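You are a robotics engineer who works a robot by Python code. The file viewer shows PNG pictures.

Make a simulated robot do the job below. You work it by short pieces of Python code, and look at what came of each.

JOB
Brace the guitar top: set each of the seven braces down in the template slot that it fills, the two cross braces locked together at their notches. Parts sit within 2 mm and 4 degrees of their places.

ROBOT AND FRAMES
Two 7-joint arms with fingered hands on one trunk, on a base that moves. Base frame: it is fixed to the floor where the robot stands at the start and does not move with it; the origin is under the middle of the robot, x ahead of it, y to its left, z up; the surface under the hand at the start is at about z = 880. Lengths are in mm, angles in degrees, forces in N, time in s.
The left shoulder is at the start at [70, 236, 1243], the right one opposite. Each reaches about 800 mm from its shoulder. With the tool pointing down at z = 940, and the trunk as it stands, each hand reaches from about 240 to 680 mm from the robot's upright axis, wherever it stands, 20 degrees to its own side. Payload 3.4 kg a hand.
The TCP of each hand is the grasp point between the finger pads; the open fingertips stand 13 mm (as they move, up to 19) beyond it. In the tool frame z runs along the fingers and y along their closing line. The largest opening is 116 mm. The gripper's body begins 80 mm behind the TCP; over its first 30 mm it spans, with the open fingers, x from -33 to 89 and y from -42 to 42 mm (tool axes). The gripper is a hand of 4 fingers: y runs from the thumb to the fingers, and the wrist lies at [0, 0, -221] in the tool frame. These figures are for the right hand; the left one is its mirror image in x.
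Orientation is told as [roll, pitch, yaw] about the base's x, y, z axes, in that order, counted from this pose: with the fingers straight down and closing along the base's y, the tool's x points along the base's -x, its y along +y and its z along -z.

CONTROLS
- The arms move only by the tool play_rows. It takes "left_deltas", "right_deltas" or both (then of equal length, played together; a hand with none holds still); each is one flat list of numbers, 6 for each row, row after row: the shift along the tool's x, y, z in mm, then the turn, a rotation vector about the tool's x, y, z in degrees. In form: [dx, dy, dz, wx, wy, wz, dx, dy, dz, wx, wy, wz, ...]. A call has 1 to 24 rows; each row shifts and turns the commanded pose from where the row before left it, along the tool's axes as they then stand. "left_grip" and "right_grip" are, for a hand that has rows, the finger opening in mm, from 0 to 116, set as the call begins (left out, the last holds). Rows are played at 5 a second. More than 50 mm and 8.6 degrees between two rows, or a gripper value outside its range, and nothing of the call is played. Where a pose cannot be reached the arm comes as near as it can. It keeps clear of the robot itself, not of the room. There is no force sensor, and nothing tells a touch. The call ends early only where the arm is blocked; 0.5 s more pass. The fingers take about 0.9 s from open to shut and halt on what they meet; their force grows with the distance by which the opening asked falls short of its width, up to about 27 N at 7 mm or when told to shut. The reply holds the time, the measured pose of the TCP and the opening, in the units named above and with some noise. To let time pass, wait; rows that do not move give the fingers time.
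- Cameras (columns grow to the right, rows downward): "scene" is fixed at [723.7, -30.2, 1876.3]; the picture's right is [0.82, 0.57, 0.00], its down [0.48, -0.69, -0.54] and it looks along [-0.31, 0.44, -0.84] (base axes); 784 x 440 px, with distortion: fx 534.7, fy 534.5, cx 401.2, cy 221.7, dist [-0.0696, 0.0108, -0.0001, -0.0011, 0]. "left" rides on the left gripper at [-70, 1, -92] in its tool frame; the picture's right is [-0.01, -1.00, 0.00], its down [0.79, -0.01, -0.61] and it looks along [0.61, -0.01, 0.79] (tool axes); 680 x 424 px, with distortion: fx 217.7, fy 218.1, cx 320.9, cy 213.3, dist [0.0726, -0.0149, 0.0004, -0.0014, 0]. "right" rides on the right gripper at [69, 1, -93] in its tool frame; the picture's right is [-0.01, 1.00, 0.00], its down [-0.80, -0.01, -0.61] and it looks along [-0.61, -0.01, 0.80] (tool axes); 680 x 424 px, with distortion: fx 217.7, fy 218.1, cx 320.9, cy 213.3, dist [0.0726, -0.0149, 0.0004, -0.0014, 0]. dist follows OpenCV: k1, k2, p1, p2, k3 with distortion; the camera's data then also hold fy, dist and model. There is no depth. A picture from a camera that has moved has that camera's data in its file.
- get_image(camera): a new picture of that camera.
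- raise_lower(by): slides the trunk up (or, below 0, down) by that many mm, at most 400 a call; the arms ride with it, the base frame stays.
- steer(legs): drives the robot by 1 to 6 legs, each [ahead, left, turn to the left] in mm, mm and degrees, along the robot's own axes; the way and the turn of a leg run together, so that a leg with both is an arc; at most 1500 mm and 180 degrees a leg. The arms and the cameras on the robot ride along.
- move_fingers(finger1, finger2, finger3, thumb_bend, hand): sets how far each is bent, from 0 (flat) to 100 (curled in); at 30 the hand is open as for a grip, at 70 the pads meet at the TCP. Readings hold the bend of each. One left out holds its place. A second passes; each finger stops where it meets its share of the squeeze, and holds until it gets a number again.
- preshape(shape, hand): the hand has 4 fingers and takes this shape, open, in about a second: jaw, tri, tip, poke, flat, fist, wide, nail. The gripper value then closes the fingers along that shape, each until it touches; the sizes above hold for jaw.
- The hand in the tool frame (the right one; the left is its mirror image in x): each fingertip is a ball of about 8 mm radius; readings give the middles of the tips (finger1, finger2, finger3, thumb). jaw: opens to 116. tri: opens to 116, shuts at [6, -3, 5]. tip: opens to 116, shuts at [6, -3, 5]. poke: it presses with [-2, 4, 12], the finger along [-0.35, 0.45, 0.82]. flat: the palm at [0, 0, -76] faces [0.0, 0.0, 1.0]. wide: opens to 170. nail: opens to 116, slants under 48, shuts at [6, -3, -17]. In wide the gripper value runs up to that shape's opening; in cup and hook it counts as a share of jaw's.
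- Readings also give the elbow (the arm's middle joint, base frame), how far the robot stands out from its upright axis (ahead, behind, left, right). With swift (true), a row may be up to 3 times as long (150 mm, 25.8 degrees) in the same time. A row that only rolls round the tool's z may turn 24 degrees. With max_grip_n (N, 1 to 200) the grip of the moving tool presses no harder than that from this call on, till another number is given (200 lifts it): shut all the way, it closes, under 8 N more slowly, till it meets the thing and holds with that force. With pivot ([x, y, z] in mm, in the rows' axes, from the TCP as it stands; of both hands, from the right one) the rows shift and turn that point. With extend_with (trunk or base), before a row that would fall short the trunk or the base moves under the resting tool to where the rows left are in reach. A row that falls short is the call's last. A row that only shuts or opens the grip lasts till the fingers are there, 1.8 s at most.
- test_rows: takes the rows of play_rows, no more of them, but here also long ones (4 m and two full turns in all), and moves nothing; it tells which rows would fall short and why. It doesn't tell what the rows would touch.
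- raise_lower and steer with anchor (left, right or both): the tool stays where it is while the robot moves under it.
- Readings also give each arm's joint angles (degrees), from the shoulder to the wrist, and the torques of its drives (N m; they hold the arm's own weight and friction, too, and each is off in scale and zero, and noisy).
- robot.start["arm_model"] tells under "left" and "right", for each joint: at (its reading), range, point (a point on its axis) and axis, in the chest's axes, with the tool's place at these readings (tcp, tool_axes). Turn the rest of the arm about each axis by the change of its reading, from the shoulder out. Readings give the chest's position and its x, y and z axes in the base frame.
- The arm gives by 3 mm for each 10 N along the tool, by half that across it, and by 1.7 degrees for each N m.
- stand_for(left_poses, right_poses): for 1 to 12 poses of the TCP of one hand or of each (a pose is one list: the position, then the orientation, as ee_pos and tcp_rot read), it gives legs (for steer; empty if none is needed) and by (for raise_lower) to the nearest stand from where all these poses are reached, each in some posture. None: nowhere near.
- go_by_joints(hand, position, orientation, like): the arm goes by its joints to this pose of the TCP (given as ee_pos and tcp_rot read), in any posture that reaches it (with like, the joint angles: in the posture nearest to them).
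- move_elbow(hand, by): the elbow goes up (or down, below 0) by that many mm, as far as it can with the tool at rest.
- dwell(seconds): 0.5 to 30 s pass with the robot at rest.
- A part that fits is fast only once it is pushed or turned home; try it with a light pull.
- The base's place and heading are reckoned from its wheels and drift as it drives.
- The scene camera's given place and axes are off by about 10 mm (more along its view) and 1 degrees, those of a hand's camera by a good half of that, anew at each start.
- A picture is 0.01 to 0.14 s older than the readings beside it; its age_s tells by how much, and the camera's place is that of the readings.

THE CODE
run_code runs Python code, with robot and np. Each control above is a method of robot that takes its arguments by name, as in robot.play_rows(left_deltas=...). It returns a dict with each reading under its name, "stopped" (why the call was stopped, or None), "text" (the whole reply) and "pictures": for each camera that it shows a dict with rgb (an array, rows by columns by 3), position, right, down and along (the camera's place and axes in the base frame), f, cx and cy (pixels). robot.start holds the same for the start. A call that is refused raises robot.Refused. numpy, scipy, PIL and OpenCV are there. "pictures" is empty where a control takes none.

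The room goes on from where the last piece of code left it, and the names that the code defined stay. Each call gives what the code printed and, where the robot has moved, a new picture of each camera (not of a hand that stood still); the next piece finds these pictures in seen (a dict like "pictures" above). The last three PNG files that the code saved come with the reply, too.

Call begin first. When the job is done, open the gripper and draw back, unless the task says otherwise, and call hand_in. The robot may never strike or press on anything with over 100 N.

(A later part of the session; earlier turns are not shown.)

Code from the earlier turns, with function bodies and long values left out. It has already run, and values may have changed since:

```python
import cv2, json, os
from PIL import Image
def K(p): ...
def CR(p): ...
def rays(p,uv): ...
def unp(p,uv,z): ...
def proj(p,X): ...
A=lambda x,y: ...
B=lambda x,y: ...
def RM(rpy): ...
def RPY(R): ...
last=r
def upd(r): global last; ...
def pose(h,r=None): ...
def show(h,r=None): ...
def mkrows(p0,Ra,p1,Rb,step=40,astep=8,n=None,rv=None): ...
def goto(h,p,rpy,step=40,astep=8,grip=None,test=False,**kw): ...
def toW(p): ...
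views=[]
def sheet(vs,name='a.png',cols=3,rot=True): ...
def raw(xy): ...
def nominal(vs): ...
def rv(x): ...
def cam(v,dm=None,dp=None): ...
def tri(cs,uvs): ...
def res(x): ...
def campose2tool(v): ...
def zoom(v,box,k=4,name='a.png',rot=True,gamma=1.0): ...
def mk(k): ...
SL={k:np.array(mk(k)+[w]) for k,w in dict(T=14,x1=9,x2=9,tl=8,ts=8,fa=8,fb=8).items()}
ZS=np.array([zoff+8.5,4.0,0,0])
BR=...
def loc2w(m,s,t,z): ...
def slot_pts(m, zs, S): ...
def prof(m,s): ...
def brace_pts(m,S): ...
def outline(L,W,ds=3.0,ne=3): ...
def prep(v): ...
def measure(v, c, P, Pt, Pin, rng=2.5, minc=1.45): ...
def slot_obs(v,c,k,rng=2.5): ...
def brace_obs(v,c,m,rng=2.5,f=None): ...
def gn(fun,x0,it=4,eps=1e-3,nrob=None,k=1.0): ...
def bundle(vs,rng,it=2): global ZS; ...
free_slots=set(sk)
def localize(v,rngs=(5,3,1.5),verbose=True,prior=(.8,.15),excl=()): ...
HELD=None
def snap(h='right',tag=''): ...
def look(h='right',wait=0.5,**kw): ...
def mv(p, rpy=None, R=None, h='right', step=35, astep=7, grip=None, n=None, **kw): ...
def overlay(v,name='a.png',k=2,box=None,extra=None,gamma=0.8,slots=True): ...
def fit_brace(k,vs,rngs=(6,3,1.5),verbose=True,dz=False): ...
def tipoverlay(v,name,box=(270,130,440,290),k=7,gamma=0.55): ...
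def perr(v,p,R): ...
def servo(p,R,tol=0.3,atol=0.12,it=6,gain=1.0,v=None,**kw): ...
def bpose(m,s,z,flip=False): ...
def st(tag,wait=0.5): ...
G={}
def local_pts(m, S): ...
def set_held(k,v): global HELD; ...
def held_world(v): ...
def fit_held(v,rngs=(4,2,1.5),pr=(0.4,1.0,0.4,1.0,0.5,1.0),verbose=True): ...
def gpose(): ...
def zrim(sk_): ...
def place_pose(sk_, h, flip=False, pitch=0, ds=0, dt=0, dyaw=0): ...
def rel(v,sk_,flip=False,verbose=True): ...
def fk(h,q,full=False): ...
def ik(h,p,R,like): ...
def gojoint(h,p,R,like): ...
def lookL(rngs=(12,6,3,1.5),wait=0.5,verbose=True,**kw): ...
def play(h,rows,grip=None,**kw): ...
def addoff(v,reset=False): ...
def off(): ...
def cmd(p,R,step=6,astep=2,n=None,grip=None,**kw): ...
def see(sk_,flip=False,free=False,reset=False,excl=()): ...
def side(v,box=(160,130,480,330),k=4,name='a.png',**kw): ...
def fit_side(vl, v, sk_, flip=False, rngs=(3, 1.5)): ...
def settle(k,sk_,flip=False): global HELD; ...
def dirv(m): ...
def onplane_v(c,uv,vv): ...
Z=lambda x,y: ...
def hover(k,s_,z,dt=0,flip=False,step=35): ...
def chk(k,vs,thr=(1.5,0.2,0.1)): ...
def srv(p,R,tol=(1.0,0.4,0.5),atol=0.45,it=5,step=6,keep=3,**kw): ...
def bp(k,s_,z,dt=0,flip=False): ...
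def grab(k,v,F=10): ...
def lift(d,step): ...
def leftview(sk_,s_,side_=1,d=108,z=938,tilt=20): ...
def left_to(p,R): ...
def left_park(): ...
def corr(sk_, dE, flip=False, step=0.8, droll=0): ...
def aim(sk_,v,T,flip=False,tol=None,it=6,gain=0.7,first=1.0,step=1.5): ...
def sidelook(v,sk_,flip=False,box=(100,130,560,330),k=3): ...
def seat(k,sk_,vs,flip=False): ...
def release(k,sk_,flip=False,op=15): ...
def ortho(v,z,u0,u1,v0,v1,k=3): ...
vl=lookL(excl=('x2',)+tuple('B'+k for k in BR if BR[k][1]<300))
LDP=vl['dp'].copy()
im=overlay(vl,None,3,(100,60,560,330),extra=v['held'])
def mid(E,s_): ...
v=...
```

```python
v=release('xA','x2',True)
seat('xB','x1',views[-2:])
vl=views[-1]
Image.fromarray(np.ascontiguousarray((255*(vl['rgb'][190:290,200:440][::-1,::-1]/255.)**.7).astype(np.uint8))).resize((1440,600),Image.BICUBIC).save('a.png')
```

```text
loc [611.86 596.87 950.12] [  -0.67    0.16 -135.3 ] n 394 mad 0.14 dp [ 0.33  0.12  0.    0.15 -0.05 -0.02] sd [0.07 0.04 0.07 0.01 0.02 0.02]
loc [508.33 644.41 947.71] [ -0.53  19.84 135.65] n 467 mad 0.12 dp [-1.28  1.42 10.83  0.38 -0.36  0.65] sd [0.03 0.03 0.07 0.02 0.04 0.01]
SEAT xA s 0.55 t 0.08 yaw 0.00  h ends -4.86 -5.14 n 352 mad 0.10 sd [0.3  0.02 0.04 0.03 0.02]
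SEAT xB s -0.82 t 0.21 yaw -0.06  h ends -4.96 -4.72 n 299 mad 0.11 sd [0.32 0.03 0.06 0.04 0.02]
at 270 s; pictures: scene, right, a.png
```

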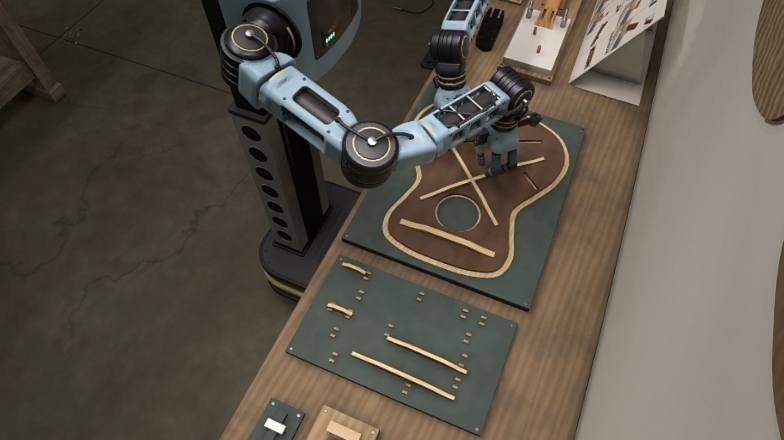

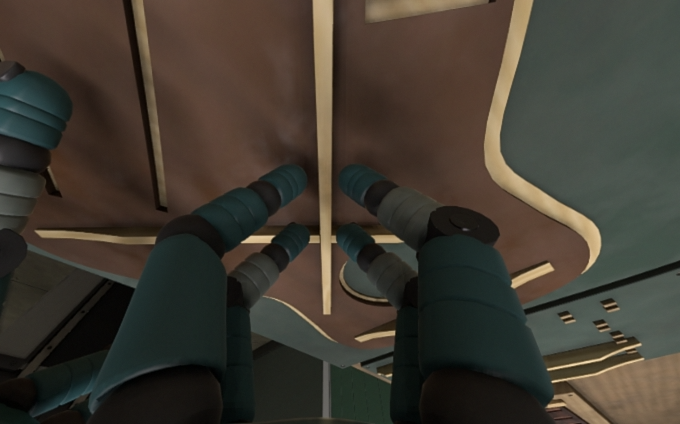

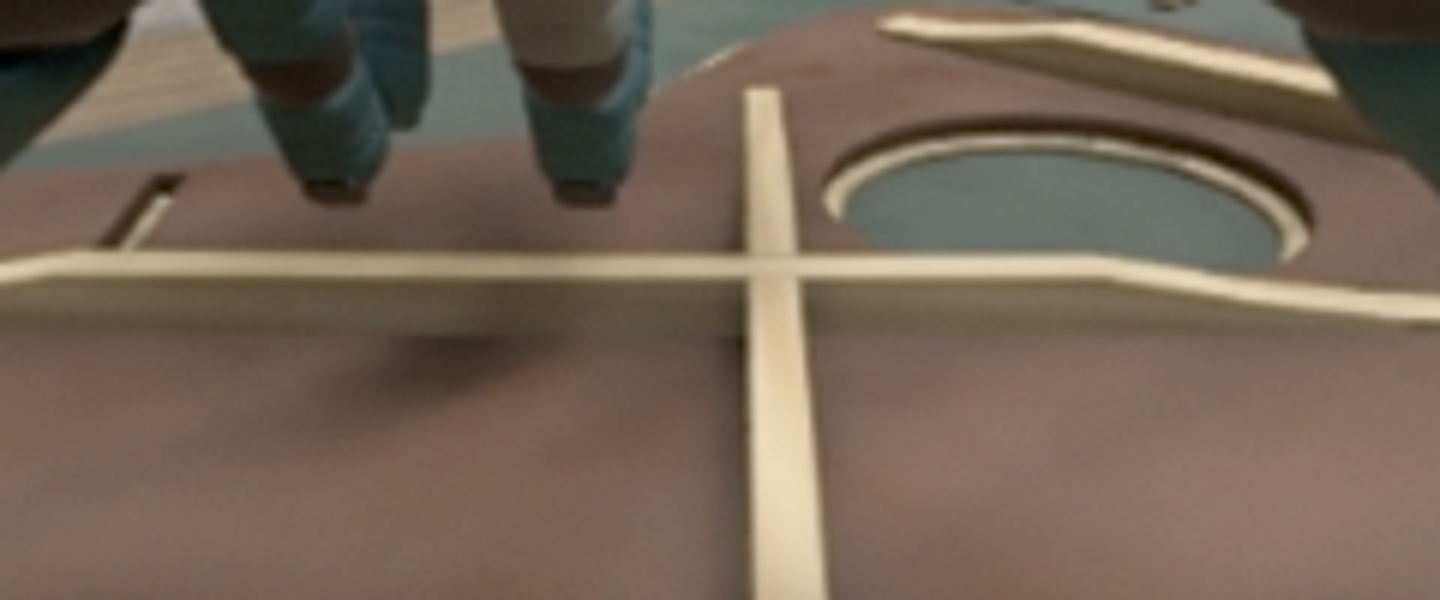

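```python
left_park()
pg=[(331,105),(331,161),(797,104),(797,160),(1171,103),(1171,158),(1323,101),(1323,157),(350,284),(350,344),(1261,280),(1261,340),(189,466),(189,523),(341,466),(341,523),(684,453),(684,533),(1292,451),(1292,531),(309,645),(309,707),(1307,641),(1307,702),(391,827),(391,884),(985,825),(985,882)]
PEG=[]
def pegpts(m,S): return loc2w(m,S[:,0]*m[3]/2,S[:,1]*m[4]/2,m[5])
def peg_obs(v,c,m,rng):
    S=np.array([[a,b,0] for a in(-.5,0,.5) for b in(-1,1)]+[[a,b,0] for a in(-1,1) for b in(-.2,.2)],float)
    N=np.c_[np.where(np.abs(S[:,0])==1,S[:,0],0),np.where(np.abs(S[:,1])==1,S[:,1],0)]
    return S,N
def pegs_obs(v,c,ms,rng):
    S,N=peg_obs(None,None,None,None);P=[];T=[];I=[]
    for m in ms:
        P.append(pegpts(m,S));T.append(pegpts(m,S+np.c_[-N[:,1],N[:,0],0*N[:,0]]*.1));I.append(pegpts(m,S-np.c_[N,0*N[:,0]]*.1))
    P=np.vstack(P);ok,M,n=measure(v,c,P,np.vstack(T),np.vstack(I),rng)
    return ok,P,M,n,S
tv=[q for q in views if q['h']=='right' and q['tp'][1]<310 and 'dp' in q and q['tp'][2]>925][:22]
for x_,y_ in pg:
    m=np.array([380+x_/4,295-y_/4,0.25,10.,5.,893.4])
    x=np.zeros(3)
    def mm(x): q=m.copy();q[0]+=x[0];q[1]+=x[1];q[5]+=x[2];return q
    for rng in (2.5,1.5):
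        ob=[]
        for q in tv:
            c=cam(q);ok,P,M,n,S=pegs_obs(q,c,[mm(x)],rng)
            if ok.sum()>=7: ob.append((c,S[ok],M[ok],n[ok]))
        if len(ob)<3: break
        nn=sum(len(o[1]) for o in ob)
        x,r_,C=gn(lambda x:np.concatenate([((proj(c,pegpts(mm(x),S))-M)*n).sum(1)/.4 for c,S,M,n in ob]+[x/3]),x,2,nrob=nn)
    else:
        PEG.append(mm(x)); print(mm(x)[[0,1,5]],len(ob),'%.2f'%(np.median(np.abs(r_[:nn]))*.4),end=' | ')
```

```text
[462.58 268.21 894.4 ] 20 0.33 | [462.85 254.27 894.27] 20 0.39 | [579.08 268.71 894.51] 20 0.20 | [579.22 254.83 894.34] 9 0.20 | [672.07 269.22 894.5 ] 20 0.17 | [672.13 255.22 894.37] 21 0.22 | [709.89 269.43 894.35] 21 0.17 | [709.97 255.45 894.44] 22 0.20 | [467.85 223.82 894.07] 18 0.38 | [467.88 208.72 894.2 ] 18 0.36 | [694.58 224.69 894.42] 21 0.23 | [694.52 209.75 894.51] 22 0.21 | [427.55 177.92 894.42] 5 0.21 | [427.59 164.03 894.57] 6 0.29 | [465.5  178.11 893.79] 17 0.40 | [465.51 164.28 894.08] 18 0.21 | [550.58 181.4  894.63] 10 0.27 | [550.75 161.61 894.58] 9 0.22 | [701.87 182.28 894.52] 22 0.14 | [702.13 162.34 894.5 ] 22 0.13 | [457.52 133.49 894.1 ] 16 0.36 | [457.41 118.78 894.  ] 3 0.30 | [706.09 134.63 894.37] 20 0.22 | [706.35 119.92 894.19] 5 0.22 | [477.92  88.27 894.48] 20 0.35 | [478.05  74.28 894.47] 20 0.32 | [625.71  88.96 894.58] 6 0.21 | [625.79  74.87 894.45] 9 0.15 |
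at 274 s; pictures: scene, left
```

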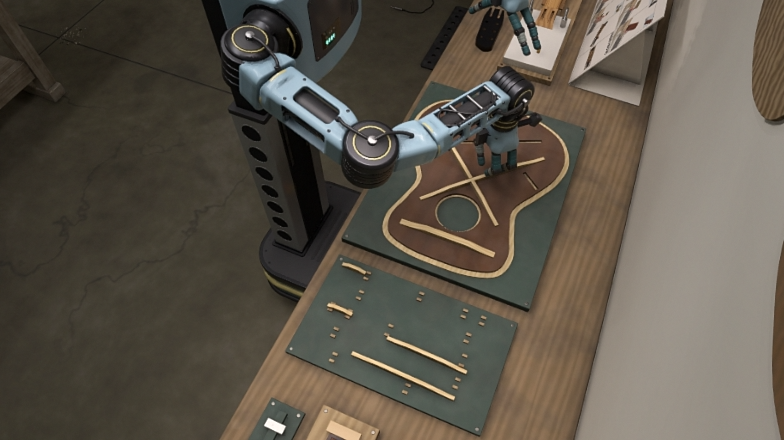

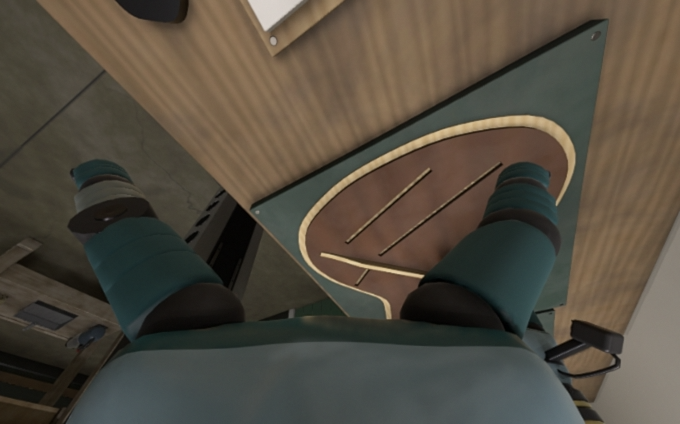

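```python
for m in PEG: m[3]=9.65;m[4]=4.65
def localize(v,rngs=(5,3,1.5),verbose=True,prior=(.8,.15),excl=()):
    v.setdefault('dp',np.zeros(6))
    pr=np.array([prior[0]]*3+[prior[1]]*3)
    for rng in rngs:
        c=cam(v)
        P=[];M=[];N=[]
        for k in free_slots:
            if k in excl: continue
            S,m,n=slot_obs(v,c,k,rng);P.append(slot_pts(SL[k],ZS,S));M.append(m);N.append(n)
        for k in BR:
            if k==HELD or ('B'+k) in excl: continue
            S,m,n=brace_obs(v,c,BR[k],rng);P.append(brace_pts(BR[k],S));M.append(m);N.append(n)
        if v['tp'][1]<330:
            ok,Pp,m,n,_=pegs_obs(v,c,PEG,min(rng,3));P.append(Pp[ok]);M.append(m[ok]);N.append(n[ok])
        P=np.vstack(P);M=np.vstack(M);N=np.vstack(N)
        fun=lambda x:np.r_[((proj(cam(v,None,x),P)-M)*N).sum(1)/0.4,x/pr]
        x,r_,C=gn(fun,v['dp'],3,nrob=len(P),k=1.0 if rng<2 else 2.0);v['dp']=x
    v['p']=v['tp']+x[:3];v['R']=rv(x[3:])@v['tR'];v['sd']=np.sqrt(np.diag(C))
    if verbose: print('loc',v['p'],RPY(v['R']),'n',len(P),'mad %.2f'%(np.median(np.abs(r_[:len(P)]))*.4),'dp',x,'sd',v['sd'])
    return v
lift(35,15)
cmd([580,300,990],RM([0,0,0]),step=30,astep=8); v=look(); addoff(v,True)
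cmd(*bp('t2',-14,960,-0.3),step=30); v=look(); addoff(v,True); chk('t2',[v]); chk('t1',[v])
play('right',[[0]*6]*4,grip=13)
cmd(*bp('t2',-14,926,-0.3),step=15); v=look(); addoff(v,True); chk('t2',[v]); print(v['w'],v['tips'].ravel())
overlay(v,'a.png',2)
```

```text
loc [580.17 296.89 990.97] [ 0.18 -0.06 -0.35] n 438 mad 0.09 dp [ 0.08 -0.14 -0.5  -0.06  0.07 -0.08] sd [0.08 0.05 0.02 0.01 0.03 0.02]
loc [596.13 100.92 959.  ] [-0.05 -0.21 -0.74] n 260 mad 0.09 dp [ 0.07 -1.14  0.47  0.06 -0.02  0.  ] sd [0.1  0.05 0.13 0.05 0.06 0.02]
    t2 unmoved [-0.04  0.01 -0.  ]
    t1 unmoved [-0.05 -0.01  0.  ]
loc [595.55 101.5  924.94] [ 0.05  0.01 -0.78] n 255 mad 0.11 dp [ 0.51 -0.17  0.62  0.05 -0.04 -0.08] sd [0.06 0.02 0.09 0.04 0.04 0.02]
    t2 unmoved [-0.38  0.02  0.01]
12.1 [ 18.6  15.6   5.2 -18.9  14.9   5.3 -19.4 -13.3   4.7  18.7 -14.1   5.3]
at 286 s; pictures: scene, right, a.png
```

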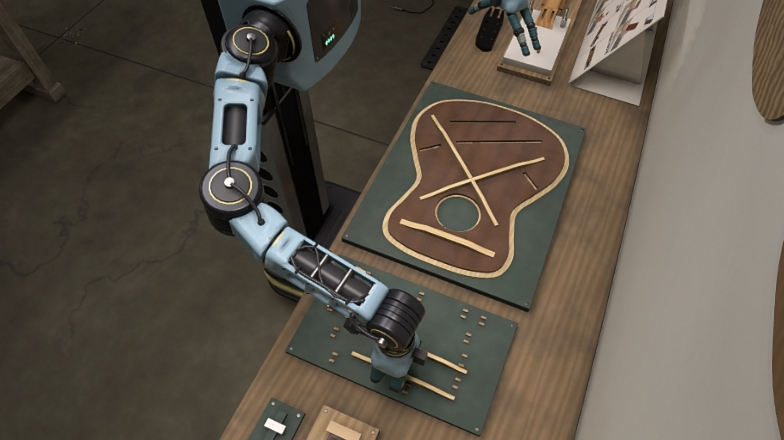

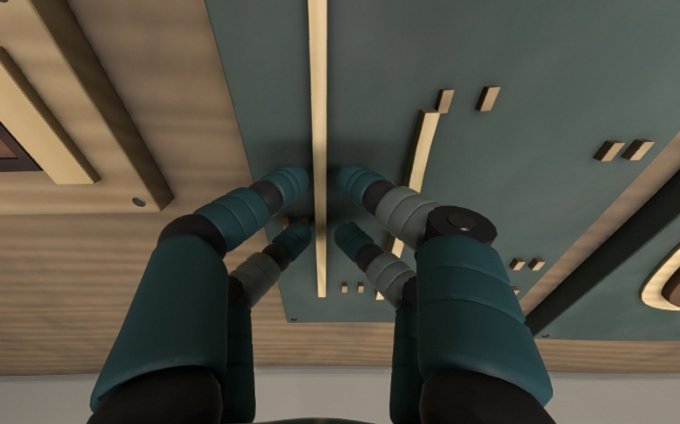

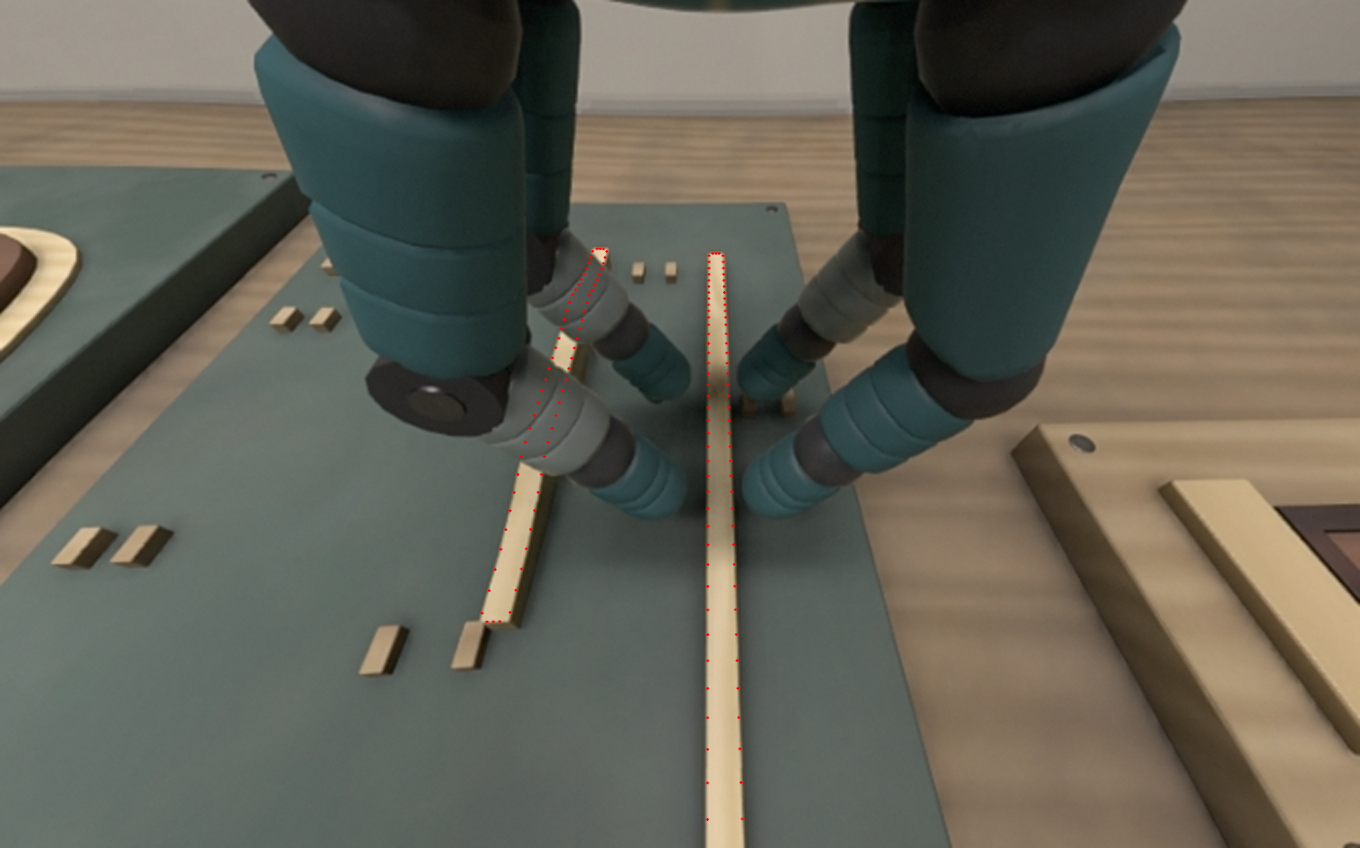

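```python
def zsrv(p,R,tol,it=8,**kw):
    v=srv(p,R,tol=tol,step=2,it=2,**kw)
    for i in range(it):
        e=v['R'].T@(v['p']-p)
        if (np.abs(e)<tol).all(): break
        d=np.where(np.abs(e)>np.array(tol)*0.7,-0.6*e,0)
        play('right',[list(d)+[0,0,0]]); v=look(verbose=False,**kw); print('   fine',v['R'].T@(v['p']-p))
    return v
def pick(k,s_,z,dt=-0.3,F=10):
    v=srv(*bp(k,s_,z+7,dt),tol=(1.5,0.8,1.2)); chk(k,[v])
    v=zsrv(*bp(k,s_,z,dt),tol=(1.5,0.6,0.35)); x=chk(k,[v])
    if np.abs(x[1:]).max()<0.4 and abs(x[0])<1.5:
        v=grab(k,v,F)
        lift(8,2); v=look(); fit_held(v); print(v['w'])
        lift(50,10); v=look(); fit_held(v,rngs=(6,3,1.5)); print(v['w']); addoff(v,True)
    overlay(v,'a.png',2,extra=v.get('held')); return v
v=pick('t2',-17,906.4)
```

```text
tool err [-0.45 -0.07 -0.66] [-0.    0.05 -0.14]
    t2 unmoved [-0.62  0.01 -0.01]
   tool err [-0.1  -0.51 -1.16] [ 0.01  0.04 -0.13]
   tool err [-0.84 -0.19 -0.14] [-0.02  0.04 -0.13]
    t2 unmoved [-0.11  0.   -0.01]
held x [-0.    0.   -0.34  0.24  0.19  0.01] n 122 ends 3 mad 0.11 sd [0.39 0.02 0.29 0.45 0.18 0.02]
t0 [-16.17   0.44  16.23]
loc [592.83  99.8  907.  ] [-0.01  0.07 -1.24] n 121 mad 0.11 dp [-0.41 -0.4   0.76 -0.   -0.06 -0.1 ] sd [0.07 0.08 0.17 0.04 0.04 0.04]
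held x [ 0.01  0.75 -0.72  0.65  0.12  0.26] n 107 ends 3 mad 0.10 sd [0.39 0.02 0.31 0.49 0.18 0.02]
3.4 [ 19.3  10.1   5.  -18.6  10.4   3.9 -19.   -7.6   4.6  19.2  -8.1   3.5]
loc [591.59  99.02 914.71] [ 0.03  0.06 -1.28] n 130 mad 0.15 dp [-0.17 -0.57 -0.18  0.03 -0.03 -0.06] sd [0.08 0.08 0.18 0.05 0.04 0.03]
held x [ 0.03  0.76 -0.76  0.7   0.13  0.27] n 110 ends 3 mad 0.13 sd [0.39 0.02 0.31 0.49 0.18 0.02]
3.4
loc [592.27  99.83 965.08] [-0.02  0.06 -1.25] n 135 mad 0.08 dp [ 0.03  0.86  0.6  -0.02 -0.12 -0.1 ] sd [0.14 0.07 0.25 0.06 0.07 0.04]
held x [-0.01  0.65 -0.73  0.51  0.01  0.22] n 105 ends 3 mad 0.12 sd [0.39 0.02 0.31 0.5  0.19 0.02]
3.5
at 296 s; pictures: scene, right, a.png
```

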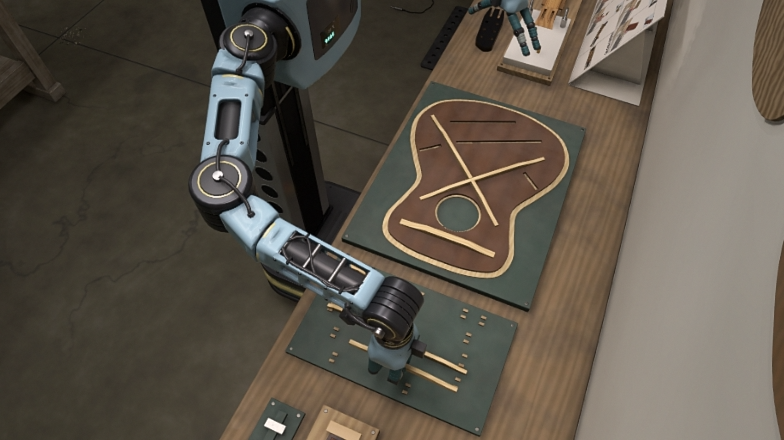

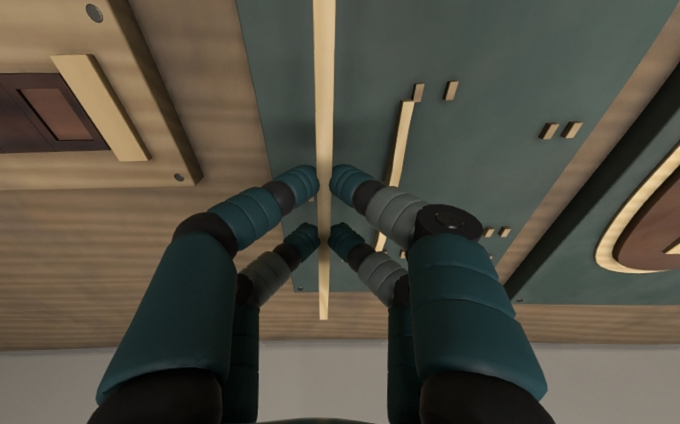

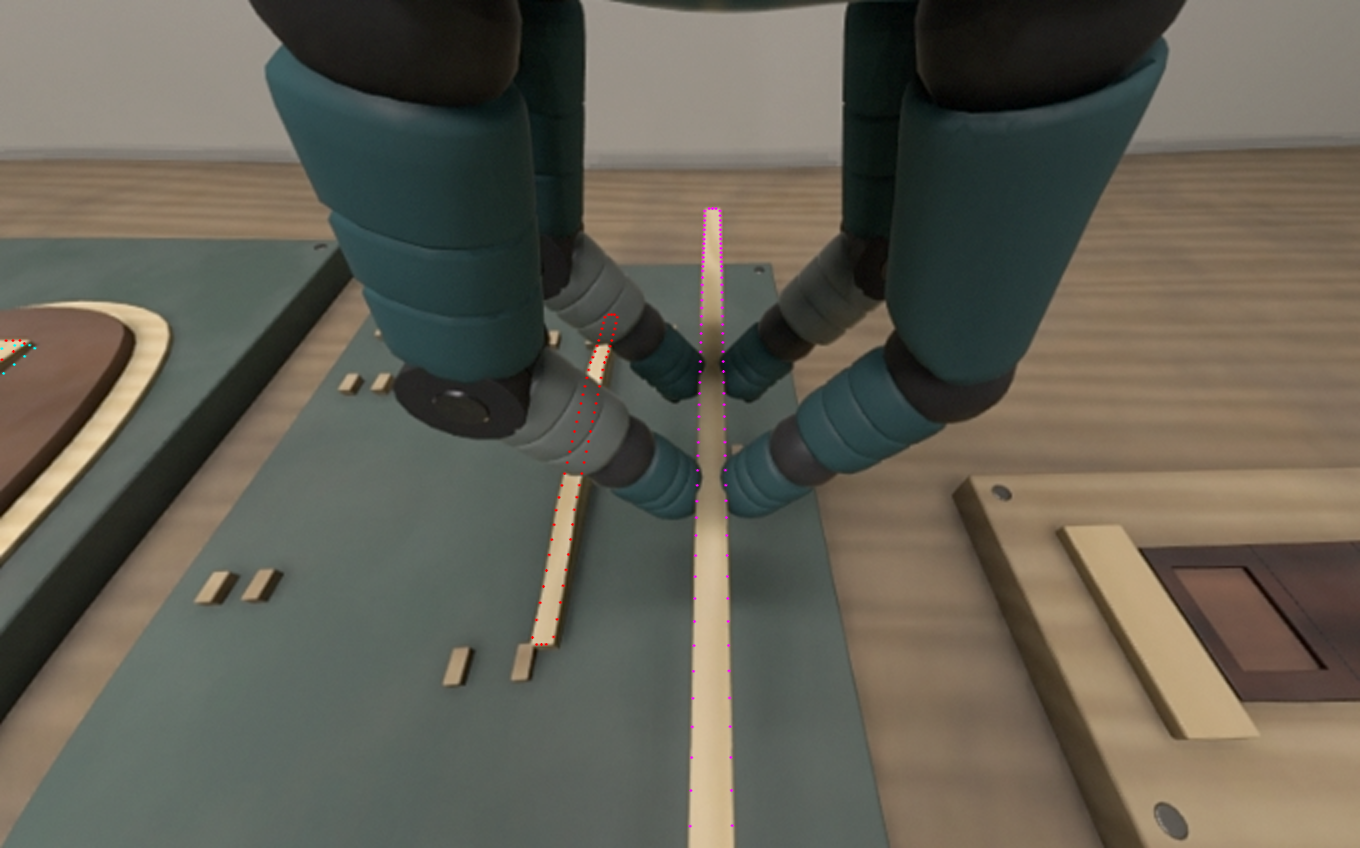

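```python
def carry(sk_,flip=False,lv=None,h2=16):
    global LDP
    lift(15,15)
    cmd(*place_pose(sk_,55,flip=flip),step=22,astep=5); v=see(sk_,flip,free=True,reset=True); show('right')
    cmd(*place_pose(sk_,h2,flip=flip),step=10); v=see(sk_,flip,free=True,reset=True)
    if lv is not None:
        left_to(*lv)
        v=see(sk_,flip,free=True,reset=True)
        LDP=np.array([0,0,10.5,0,0,0.5]); vl=lookL(rngs=(8,5,3,1.5),excl=(sk_,)+tuple('B'+k for k in BR if BR[k][1]<300)); LDP=vl['dp'].copy()
        im=overlay(vl,None,3,(100,60,560,330),extra=v['held']); Image.fromarray(np.ascontiguousarray(im[::-1,::-1])).save('a.png')
        fit_side(vl,v,sk_,flip)
    return v
v=carry('tl',lv=leftview('tl',0,d=112))
```

```text
ends(s,t,h) - [-2.25 -2.43 53.12] + [-2.27  0.04 55.03] roll 1.2 x [-0.06  0.15 -0.63 -1.06 -0.83 -0.43]
      hand defl [0. 0. 0. 0. 0. 0.] sd [0.15 0.14 0.06] w 3.0
right [584.86 695.86 973.2 ] [ 0.1  0.3 25.2] w 3.0 q [79.4, 2.9, -84.4, 72.7, 78.5, -91.6, -45.8]
   ends(s,t,h) - [ 0.24  1.05 16.14] + [ 0.24  1.21 17.04] roll 0.1 x [-0.07  0.15 -0.63 -1.06 -0.86 -0.43]
      hand defl [0. 0. 0. 0. 0. 0.] sd [0.11 0.12 0.08] w 3.0
left [553.18 806.17 937.2 ] [  0.4  20.  114.7] w 167.1 q [70.7, 61.3, -85.9, 115.8, -99.9, 62.9, 78.4]
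   ends(s,t,h) - [ 0.43  2.   15.56] + [ 0.41  0.06 17.65] roll 0.0 x [-0.13  0.32 -0.53 -1.04 -1.19  0.14]
      hand defl [0. 0. 0. 0. 0. 0.] sd [0.11 0.12 0.08] w 1.4
loc [554.54 807.59 947.09] [  0.04  19.82 115.04] n 263 mad 0.17 dp [ 0.71  0.53  9.53  0.18 -0.14  0.39] sd [0.82 1.89 0.62 0.04 0.12 0.19]
   SIDE ends - [ 0.3   1.95 15.5 ] + [ 0.29  0.02 16.64] dx [-0.1  -0.83  0.08] sd [0.27 0.04 0.05] n 113 ends 6
at 312 s; pictures: scene, right, left, a.png
```

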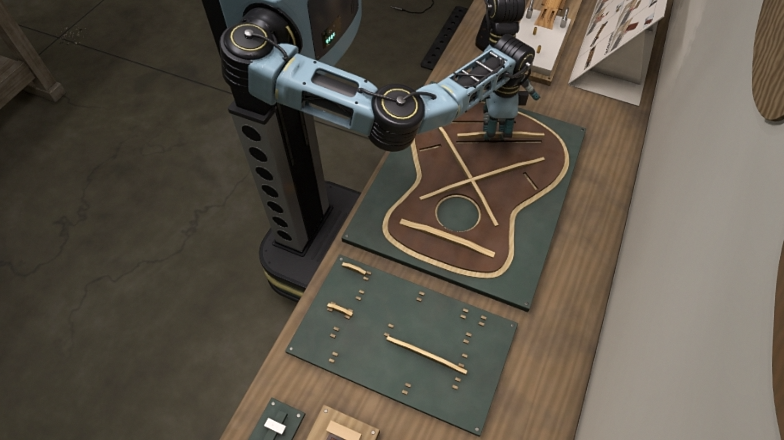

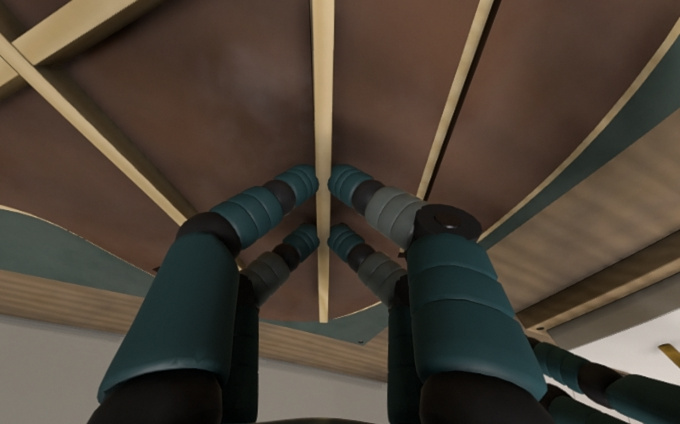

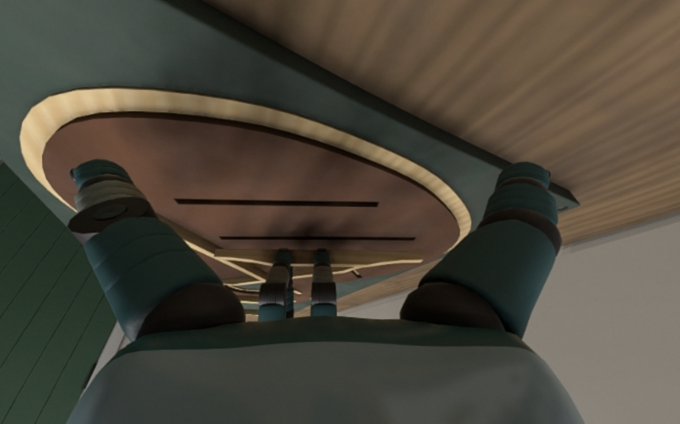

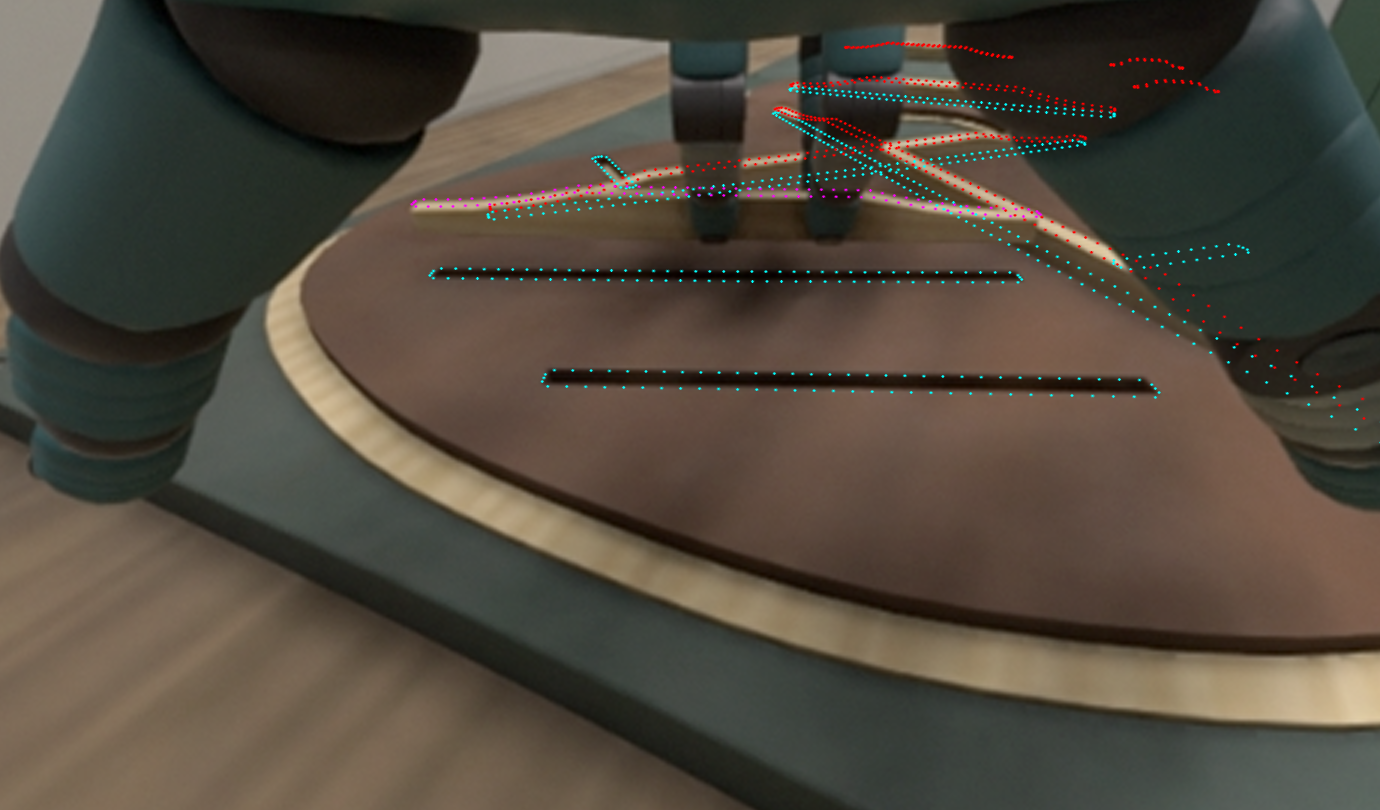

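```python
vs=[q for q in views if q['h']=='right'][-5:]
for q in vs: print(q['w'],q['tips'].ravel())
ims=[cv2.resize((255*(q['rgb'][::-1,::-1][150:280,315:400]/255.)**.6).astype(np.uint8),None,fx=5,fy=5,interpolation=cv2.INTER_CUBIC) for q in [vs[0],vs[2],vs[3],vs[4]]]
Image.fromarray(np.hstack(ims)).save('a.png')
vl=views[-1]
Image.fromarray(np.ascontiguousarray((255*(vl['rgb'][230:290,200:440][::-1,::-1]/255.)**.6).astype(np.uint8))).resize((1680,420),Image.BICUBIC).save('b.png')
print(last['right_bend'])
```

```text
3.4 [ 19.3  10.1   5.  -18.6  10.4   3.9 -19.   -7.6   4.6  19.2  -8.1   3.5]
3.5 [ 19.3  10.1   5.  -18.6  10.4   3.9 -19.   -7.6   4.6  19.2  -8.1   3.5]
3.0 [ 18.5   8.2   4.1 -18.6   9.3   4.  -20.   -8.5   4.2  18.8  -8.7   4.8]
3.0 [ 18.5   8.2   4.1 -18.6   9.3   4.  -20.   -8.5   4.2  18.8  -8.7   4.8]
1.4 [ 19.2   9.    5.5 -18.6   9.3   4.  -20.   -8.5   4.2  19.7  -8.4   5. ]
[69.0, 69.0, 70.0, 70.0]
at 312 s; pictures: a.png, b.png
```

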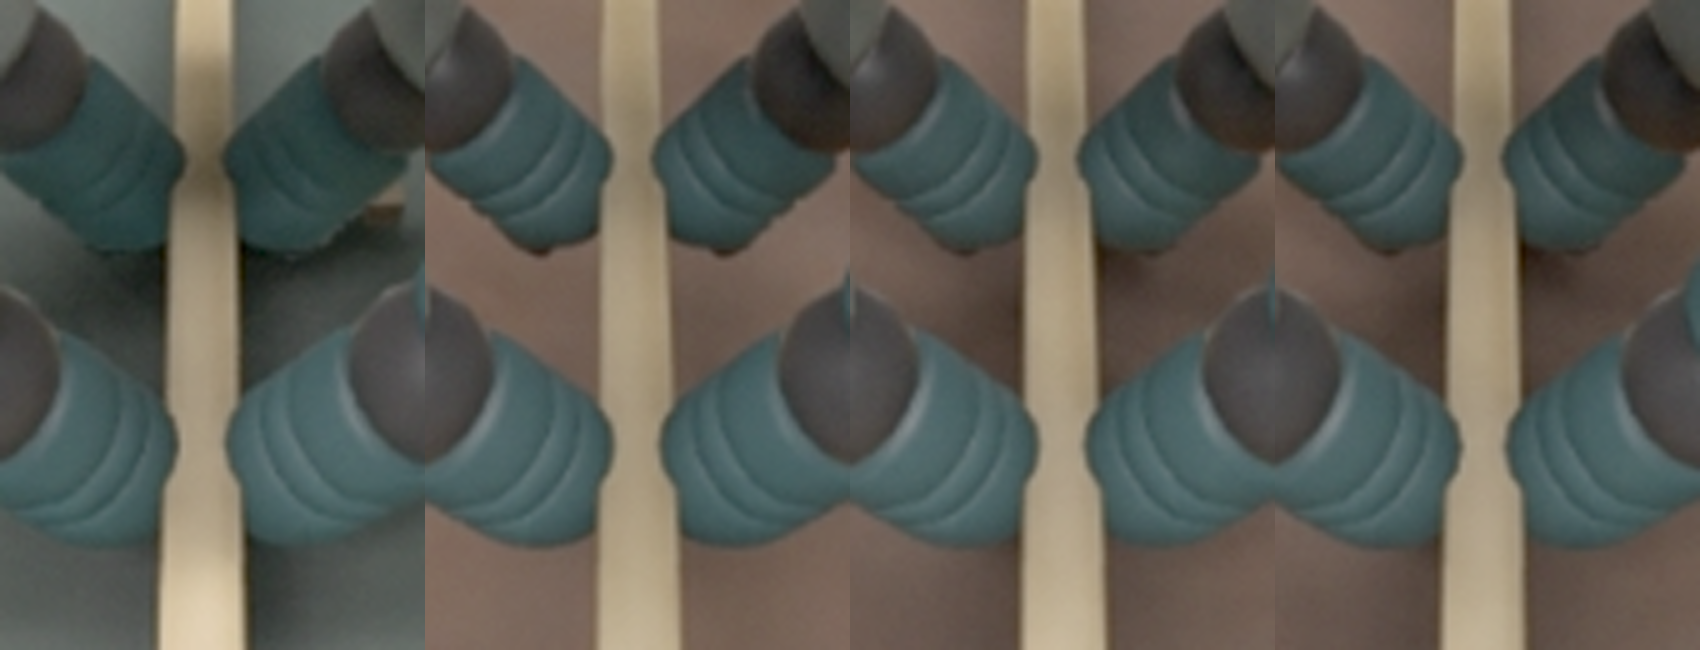

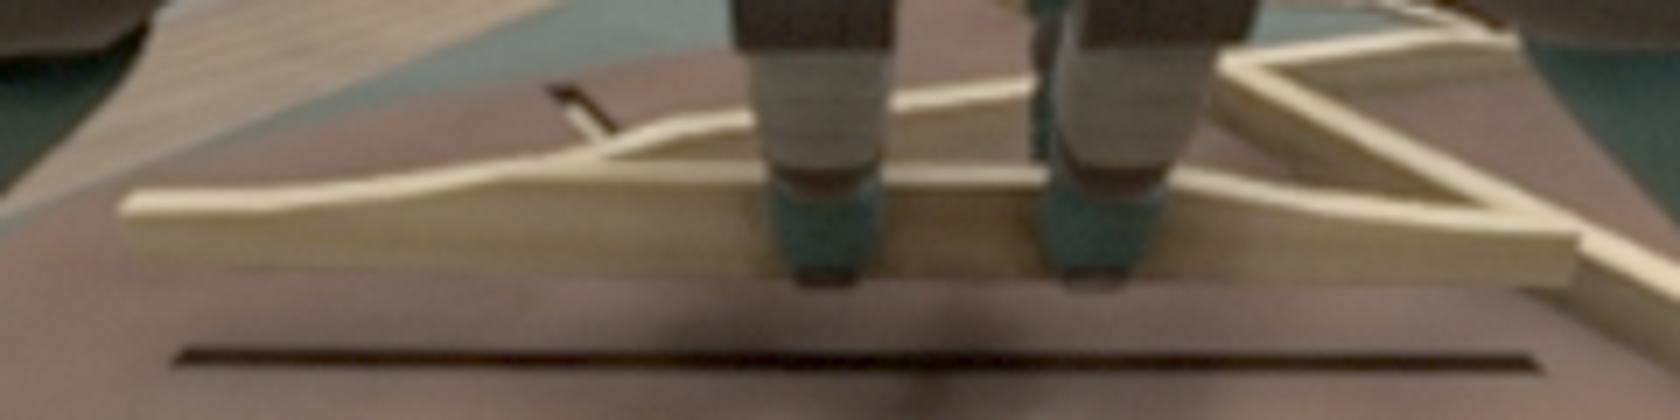

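```python
def far_in(sk_,v,flip=False,hn=2.5,hf=-1.8,s0=-1.2,it=6):
    E=v['E']
    corr(sk_,np.array([[s0-E[0,0],-E[0,1],0],[s0-E[1,0],-E[1,1],0]])*0.6+[[0,0,hn-E[0,2]],[0,0,hf-E[1,2]]],flip); v=see(sk_,flip)
    for i in range(it):
        E=v['E']
        if E[1,2]<-0.9: print('   far end in'); break
        d=-np.sign(E[1,1])*np.clip(abs(E[1,1]),0.4,0.9) if abs(E[1,1])>0.3 else 0
        dz=-0.25 if d else -0.7
        ds=-0.6 if E[1,0]>0 else 0
        corr(sk_,[[ds,d*0.6-0.3*E[0,1],dz*0.5],[ds,d,dz]],flip,step=0.3); v=see(sk_,flip)
    return v
v=aim('tl',v,[[-1.2,0,6.0],[-1.2,0,2.5]],tol=np.array([[0.8,0.9,1.2],[0.8,0.6,1.0]]),it=4,gain=0.5,step=2)
v=far_in('tl',v)
sidelook(v,'tl',box=(200,200,440,290),k=6)
```

```text
ends(s,t,h) - [-0.69  2.44  7.46] + [-0.81  0.33  0.7 ] roll -0.6 x [-0.1   0.5  -0.57 -0.48 -0.61  0.59]
      hand defl [-0.35  0.74 -0.05  0.02  0.17  0.07] sd [0.09 0.11 0.07] w 3.1
   ends(s,t,h) - [-1.1   0.19  6.18] + [-1.17  0.03  0.76] roll -0.7 x [-0.1   0.52 -0.56 -0.44 -0.56  0.55]
      hand defl [-0.16  0.07  0.42  0.05  0.13 -0.09] sd [0.09 0.11 0.07] w 2.9
   ends(s,t,h) - [-0.36  0.29  5.66] + [-0.39  0.86  1.99] roll -0.8 x [-0.08  0.42 -0.54 -0.4  -0.65  0.36]
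      hand defl [-0.69  0.49  0.34  0.1   0.   -0.06] sd [0.09 0.11 0.07] w 2.6
   ends(s,t,h) - [-0.73 -0.46  5.52] + [-0.75  0.57  2.93] roll -0.9 x [-0.12  0.39 -0.55 -0.32 -0.94  0.22]
      hand defl [-0.5   0.2   0.2   0.08  0.   -0.1 ] sd [0.09 0.11 0.07] w 2.7
   ends(s,t,h) - [-1.05 -1.13  3.57] + [-1.11 -0.16 -1.12] roll -0.9 x [-0.13  0.38 -0.53 -0.23 -0.95  0.24]
      hand defl [-0.43 -0.51 -0.71  0.07  0.12 -0.28] sd [0.09 0.11 0.07] w 2.6
   far end in
   SIDE ends - [-0.69 -1.17  3.96] + [-0.75 -0.2  -1.19] dx [ 0.39 -0.12 -0.06] sd [0.24 0.04 0.05] n 118 ends 6
at 319 s; pictures: scene, right, a.png
```

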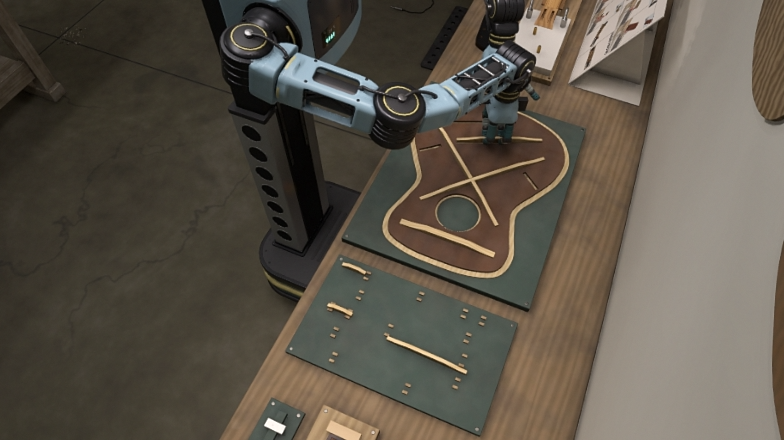

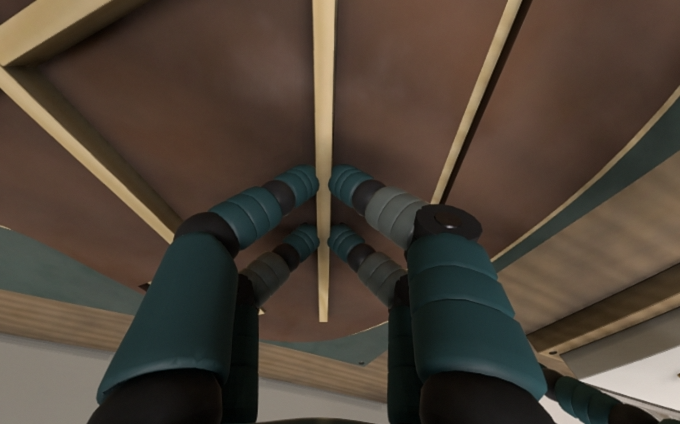

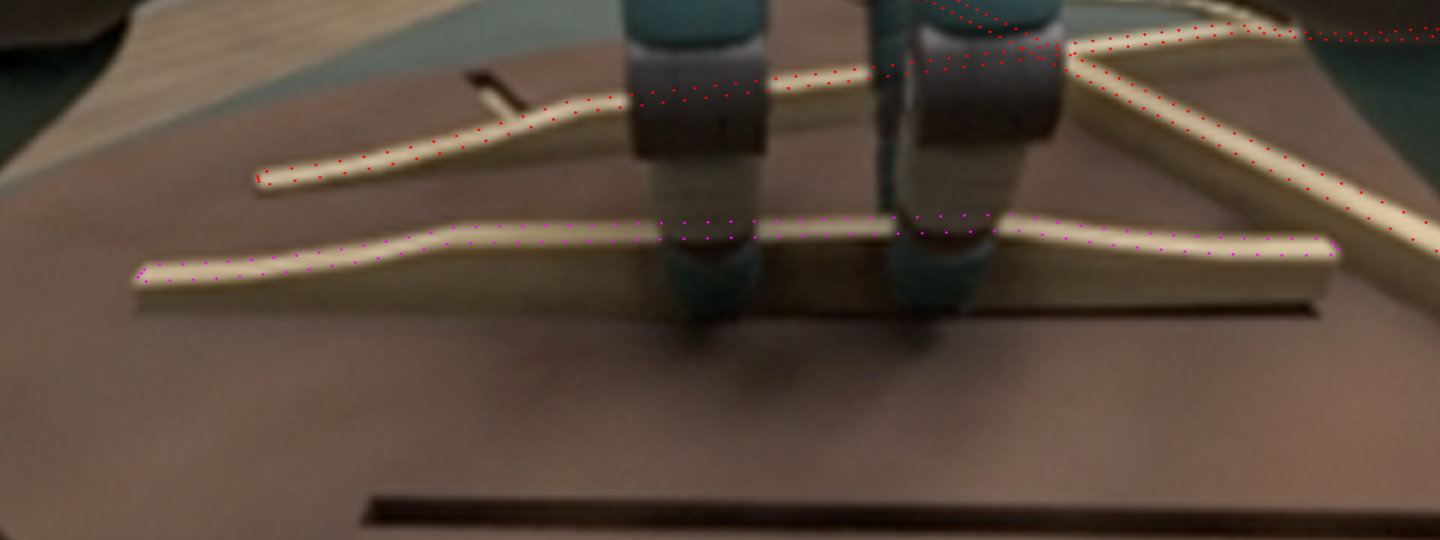

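```python
def near_in(sk_,v,flip=False,sT=0.0,it=7):
    E=v['E']
    corr(sk_,[[(sT-E[0,0])*.8,-E[0,1]*.8,1.8-E[0,2]],[(sT-E[0,0])*.8,0,min(0,-2.0-E[1,2])]],flip,step=0.4); v=see(sk_,flip)
    for i in range(3):
        E=v['E']
        if abs(E[0,0]-sT)<0.45 and abs(E[0,1])<0.45: break
        ds=-0.7*(E[0,0]-sT);dt=-0.7*E[0,1]
        corr(sk_,[[ds,dt,0],[ds,dt*0.4,0]],flip,step=0.4); v=see(sk_,flip)
    E=v['E']
    corr(sk_,[[0,0,-1.6-E[0,2]],[0,0,-2.0-E[1,2]]],flip,step=0.5); v=see(sk_,flip)
    return v
v=near_in('tl',v,sT=-0.15)
sidelook(v,'tl',box=(200,200,440,290),k=6)
```

```text
ends(s,t,h) - [-0.66 -0.01  1.73] + [-0.69 -0.7  -1.41] roll -1.0 x [-0.12  0.38 -0.47 -0.25 -0.98  0.19]
      hand defl [-0.06 -0.6  -0.97  0.09 -0.03 -0.02] sd [0.1  0.11 0.07] w 2.6
   ends(s,t,h) - [-0.62 -0.02  1.72] + [-0.64 -0.71 -1.36] roll -0.9 x [-0.12  0.39 -0.47 -0.26 -0.98  0.19]
      hand defl [ 0.26 -0.63 -0.97  0.09 -0.05 -0.01] sd [0.1  0.11 0.07] w 2.6
   ends(s,t,h) - [-0.19 -0.55  1.05] + [-0.21 -0.74 -1.89] roll -0.7 x [-0.11  0.39 -0.49 -0.46 -1.02  0.06]
      hand defl [ 0.13 -1.   -0.33  0.06 -0.05 -0.03] sd [0.09 0.11 0.07] w 2.6
   ends(s,t,h) - [-0.18 -0.57  1.09] + [-0.2  -0.76 -1.88] roll -0.6 x [-0.11  0.4  -0.49 -0.57 -1.01  0.06]
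      hand defl [ 0.15 -1.35 -0.35  0.04 -0.05 -0.09] sd [0.1  0.11 0.07] w 2.6
   ends(s,t,h) - [-0.16  0.3  -0.25] + [-0.17  0.08 -1.43] roll -0.5 x [-0.12  0.32 -0.46 -0.23 -0.99  0.08]
      hand defl [ 0.09 -0.46 -1.43 -0.35  0.14 -0.11] sd [0.09 0.11 0.07] w 2.6
   SIDE ends - [0.05 0.25 0.16] + [ 0.05  0.04 -1.36] dx [ 0.25 -0.05 -0.09] sd [0.25 0.04 0.05] n 118 ends 6
at 325 s; pictures: scene, a.png
```

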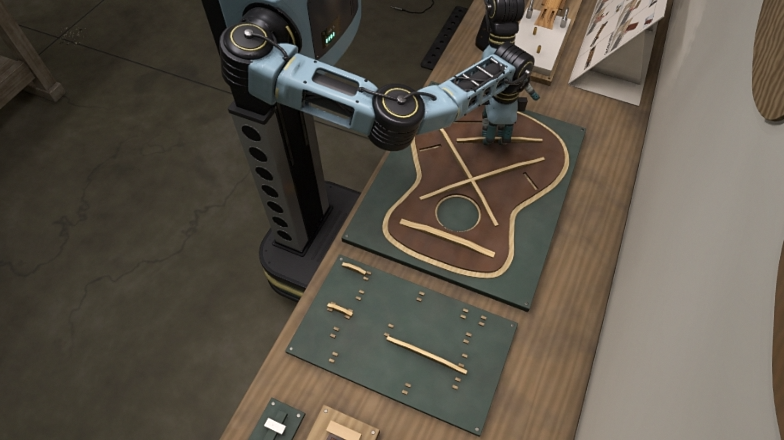

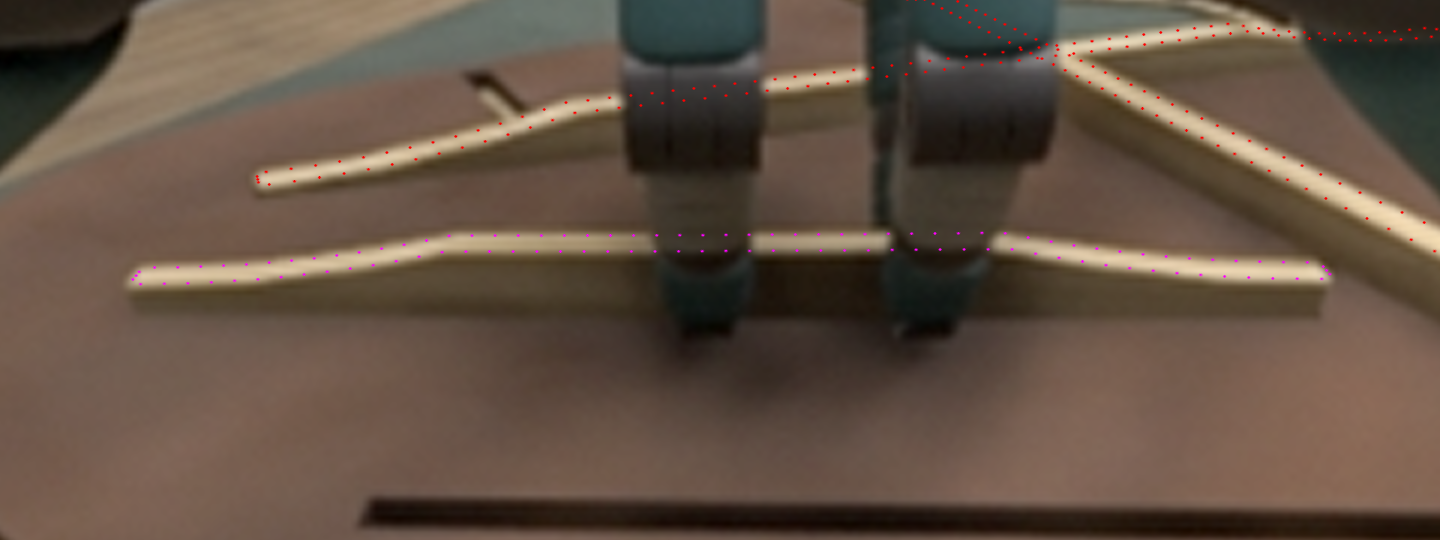

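```python
corr('tl',[[0.1,0,-1.6],[0.1,0,0.2]],step=0.4); v=see('tl')
sidelook(v,'tl',box=(200,200,440,290),k=6)
```

```text
ends(s,t,h) - [-0.12  0.36 -0.59] + [-0.12  0.17 -1.5 ] roll -0.7 x [-0.07  0.27 -0.42 -0.05 -0.62  0.07]
      hand defl [ 0.01 -0.3  -2.09 -0.36  0.2  -0.11] sd [0.09 0.11 0.07] w 2.6
   SIDE ends - [ 0.06  0.32 -0.02] + [ 0.05  0.12 -1.34] dx [ 0.21  0.08 -0.07] sd [0.24 0.04 0.05] n 118 ends 6
at 327 s; pictures: scene, a.png
```

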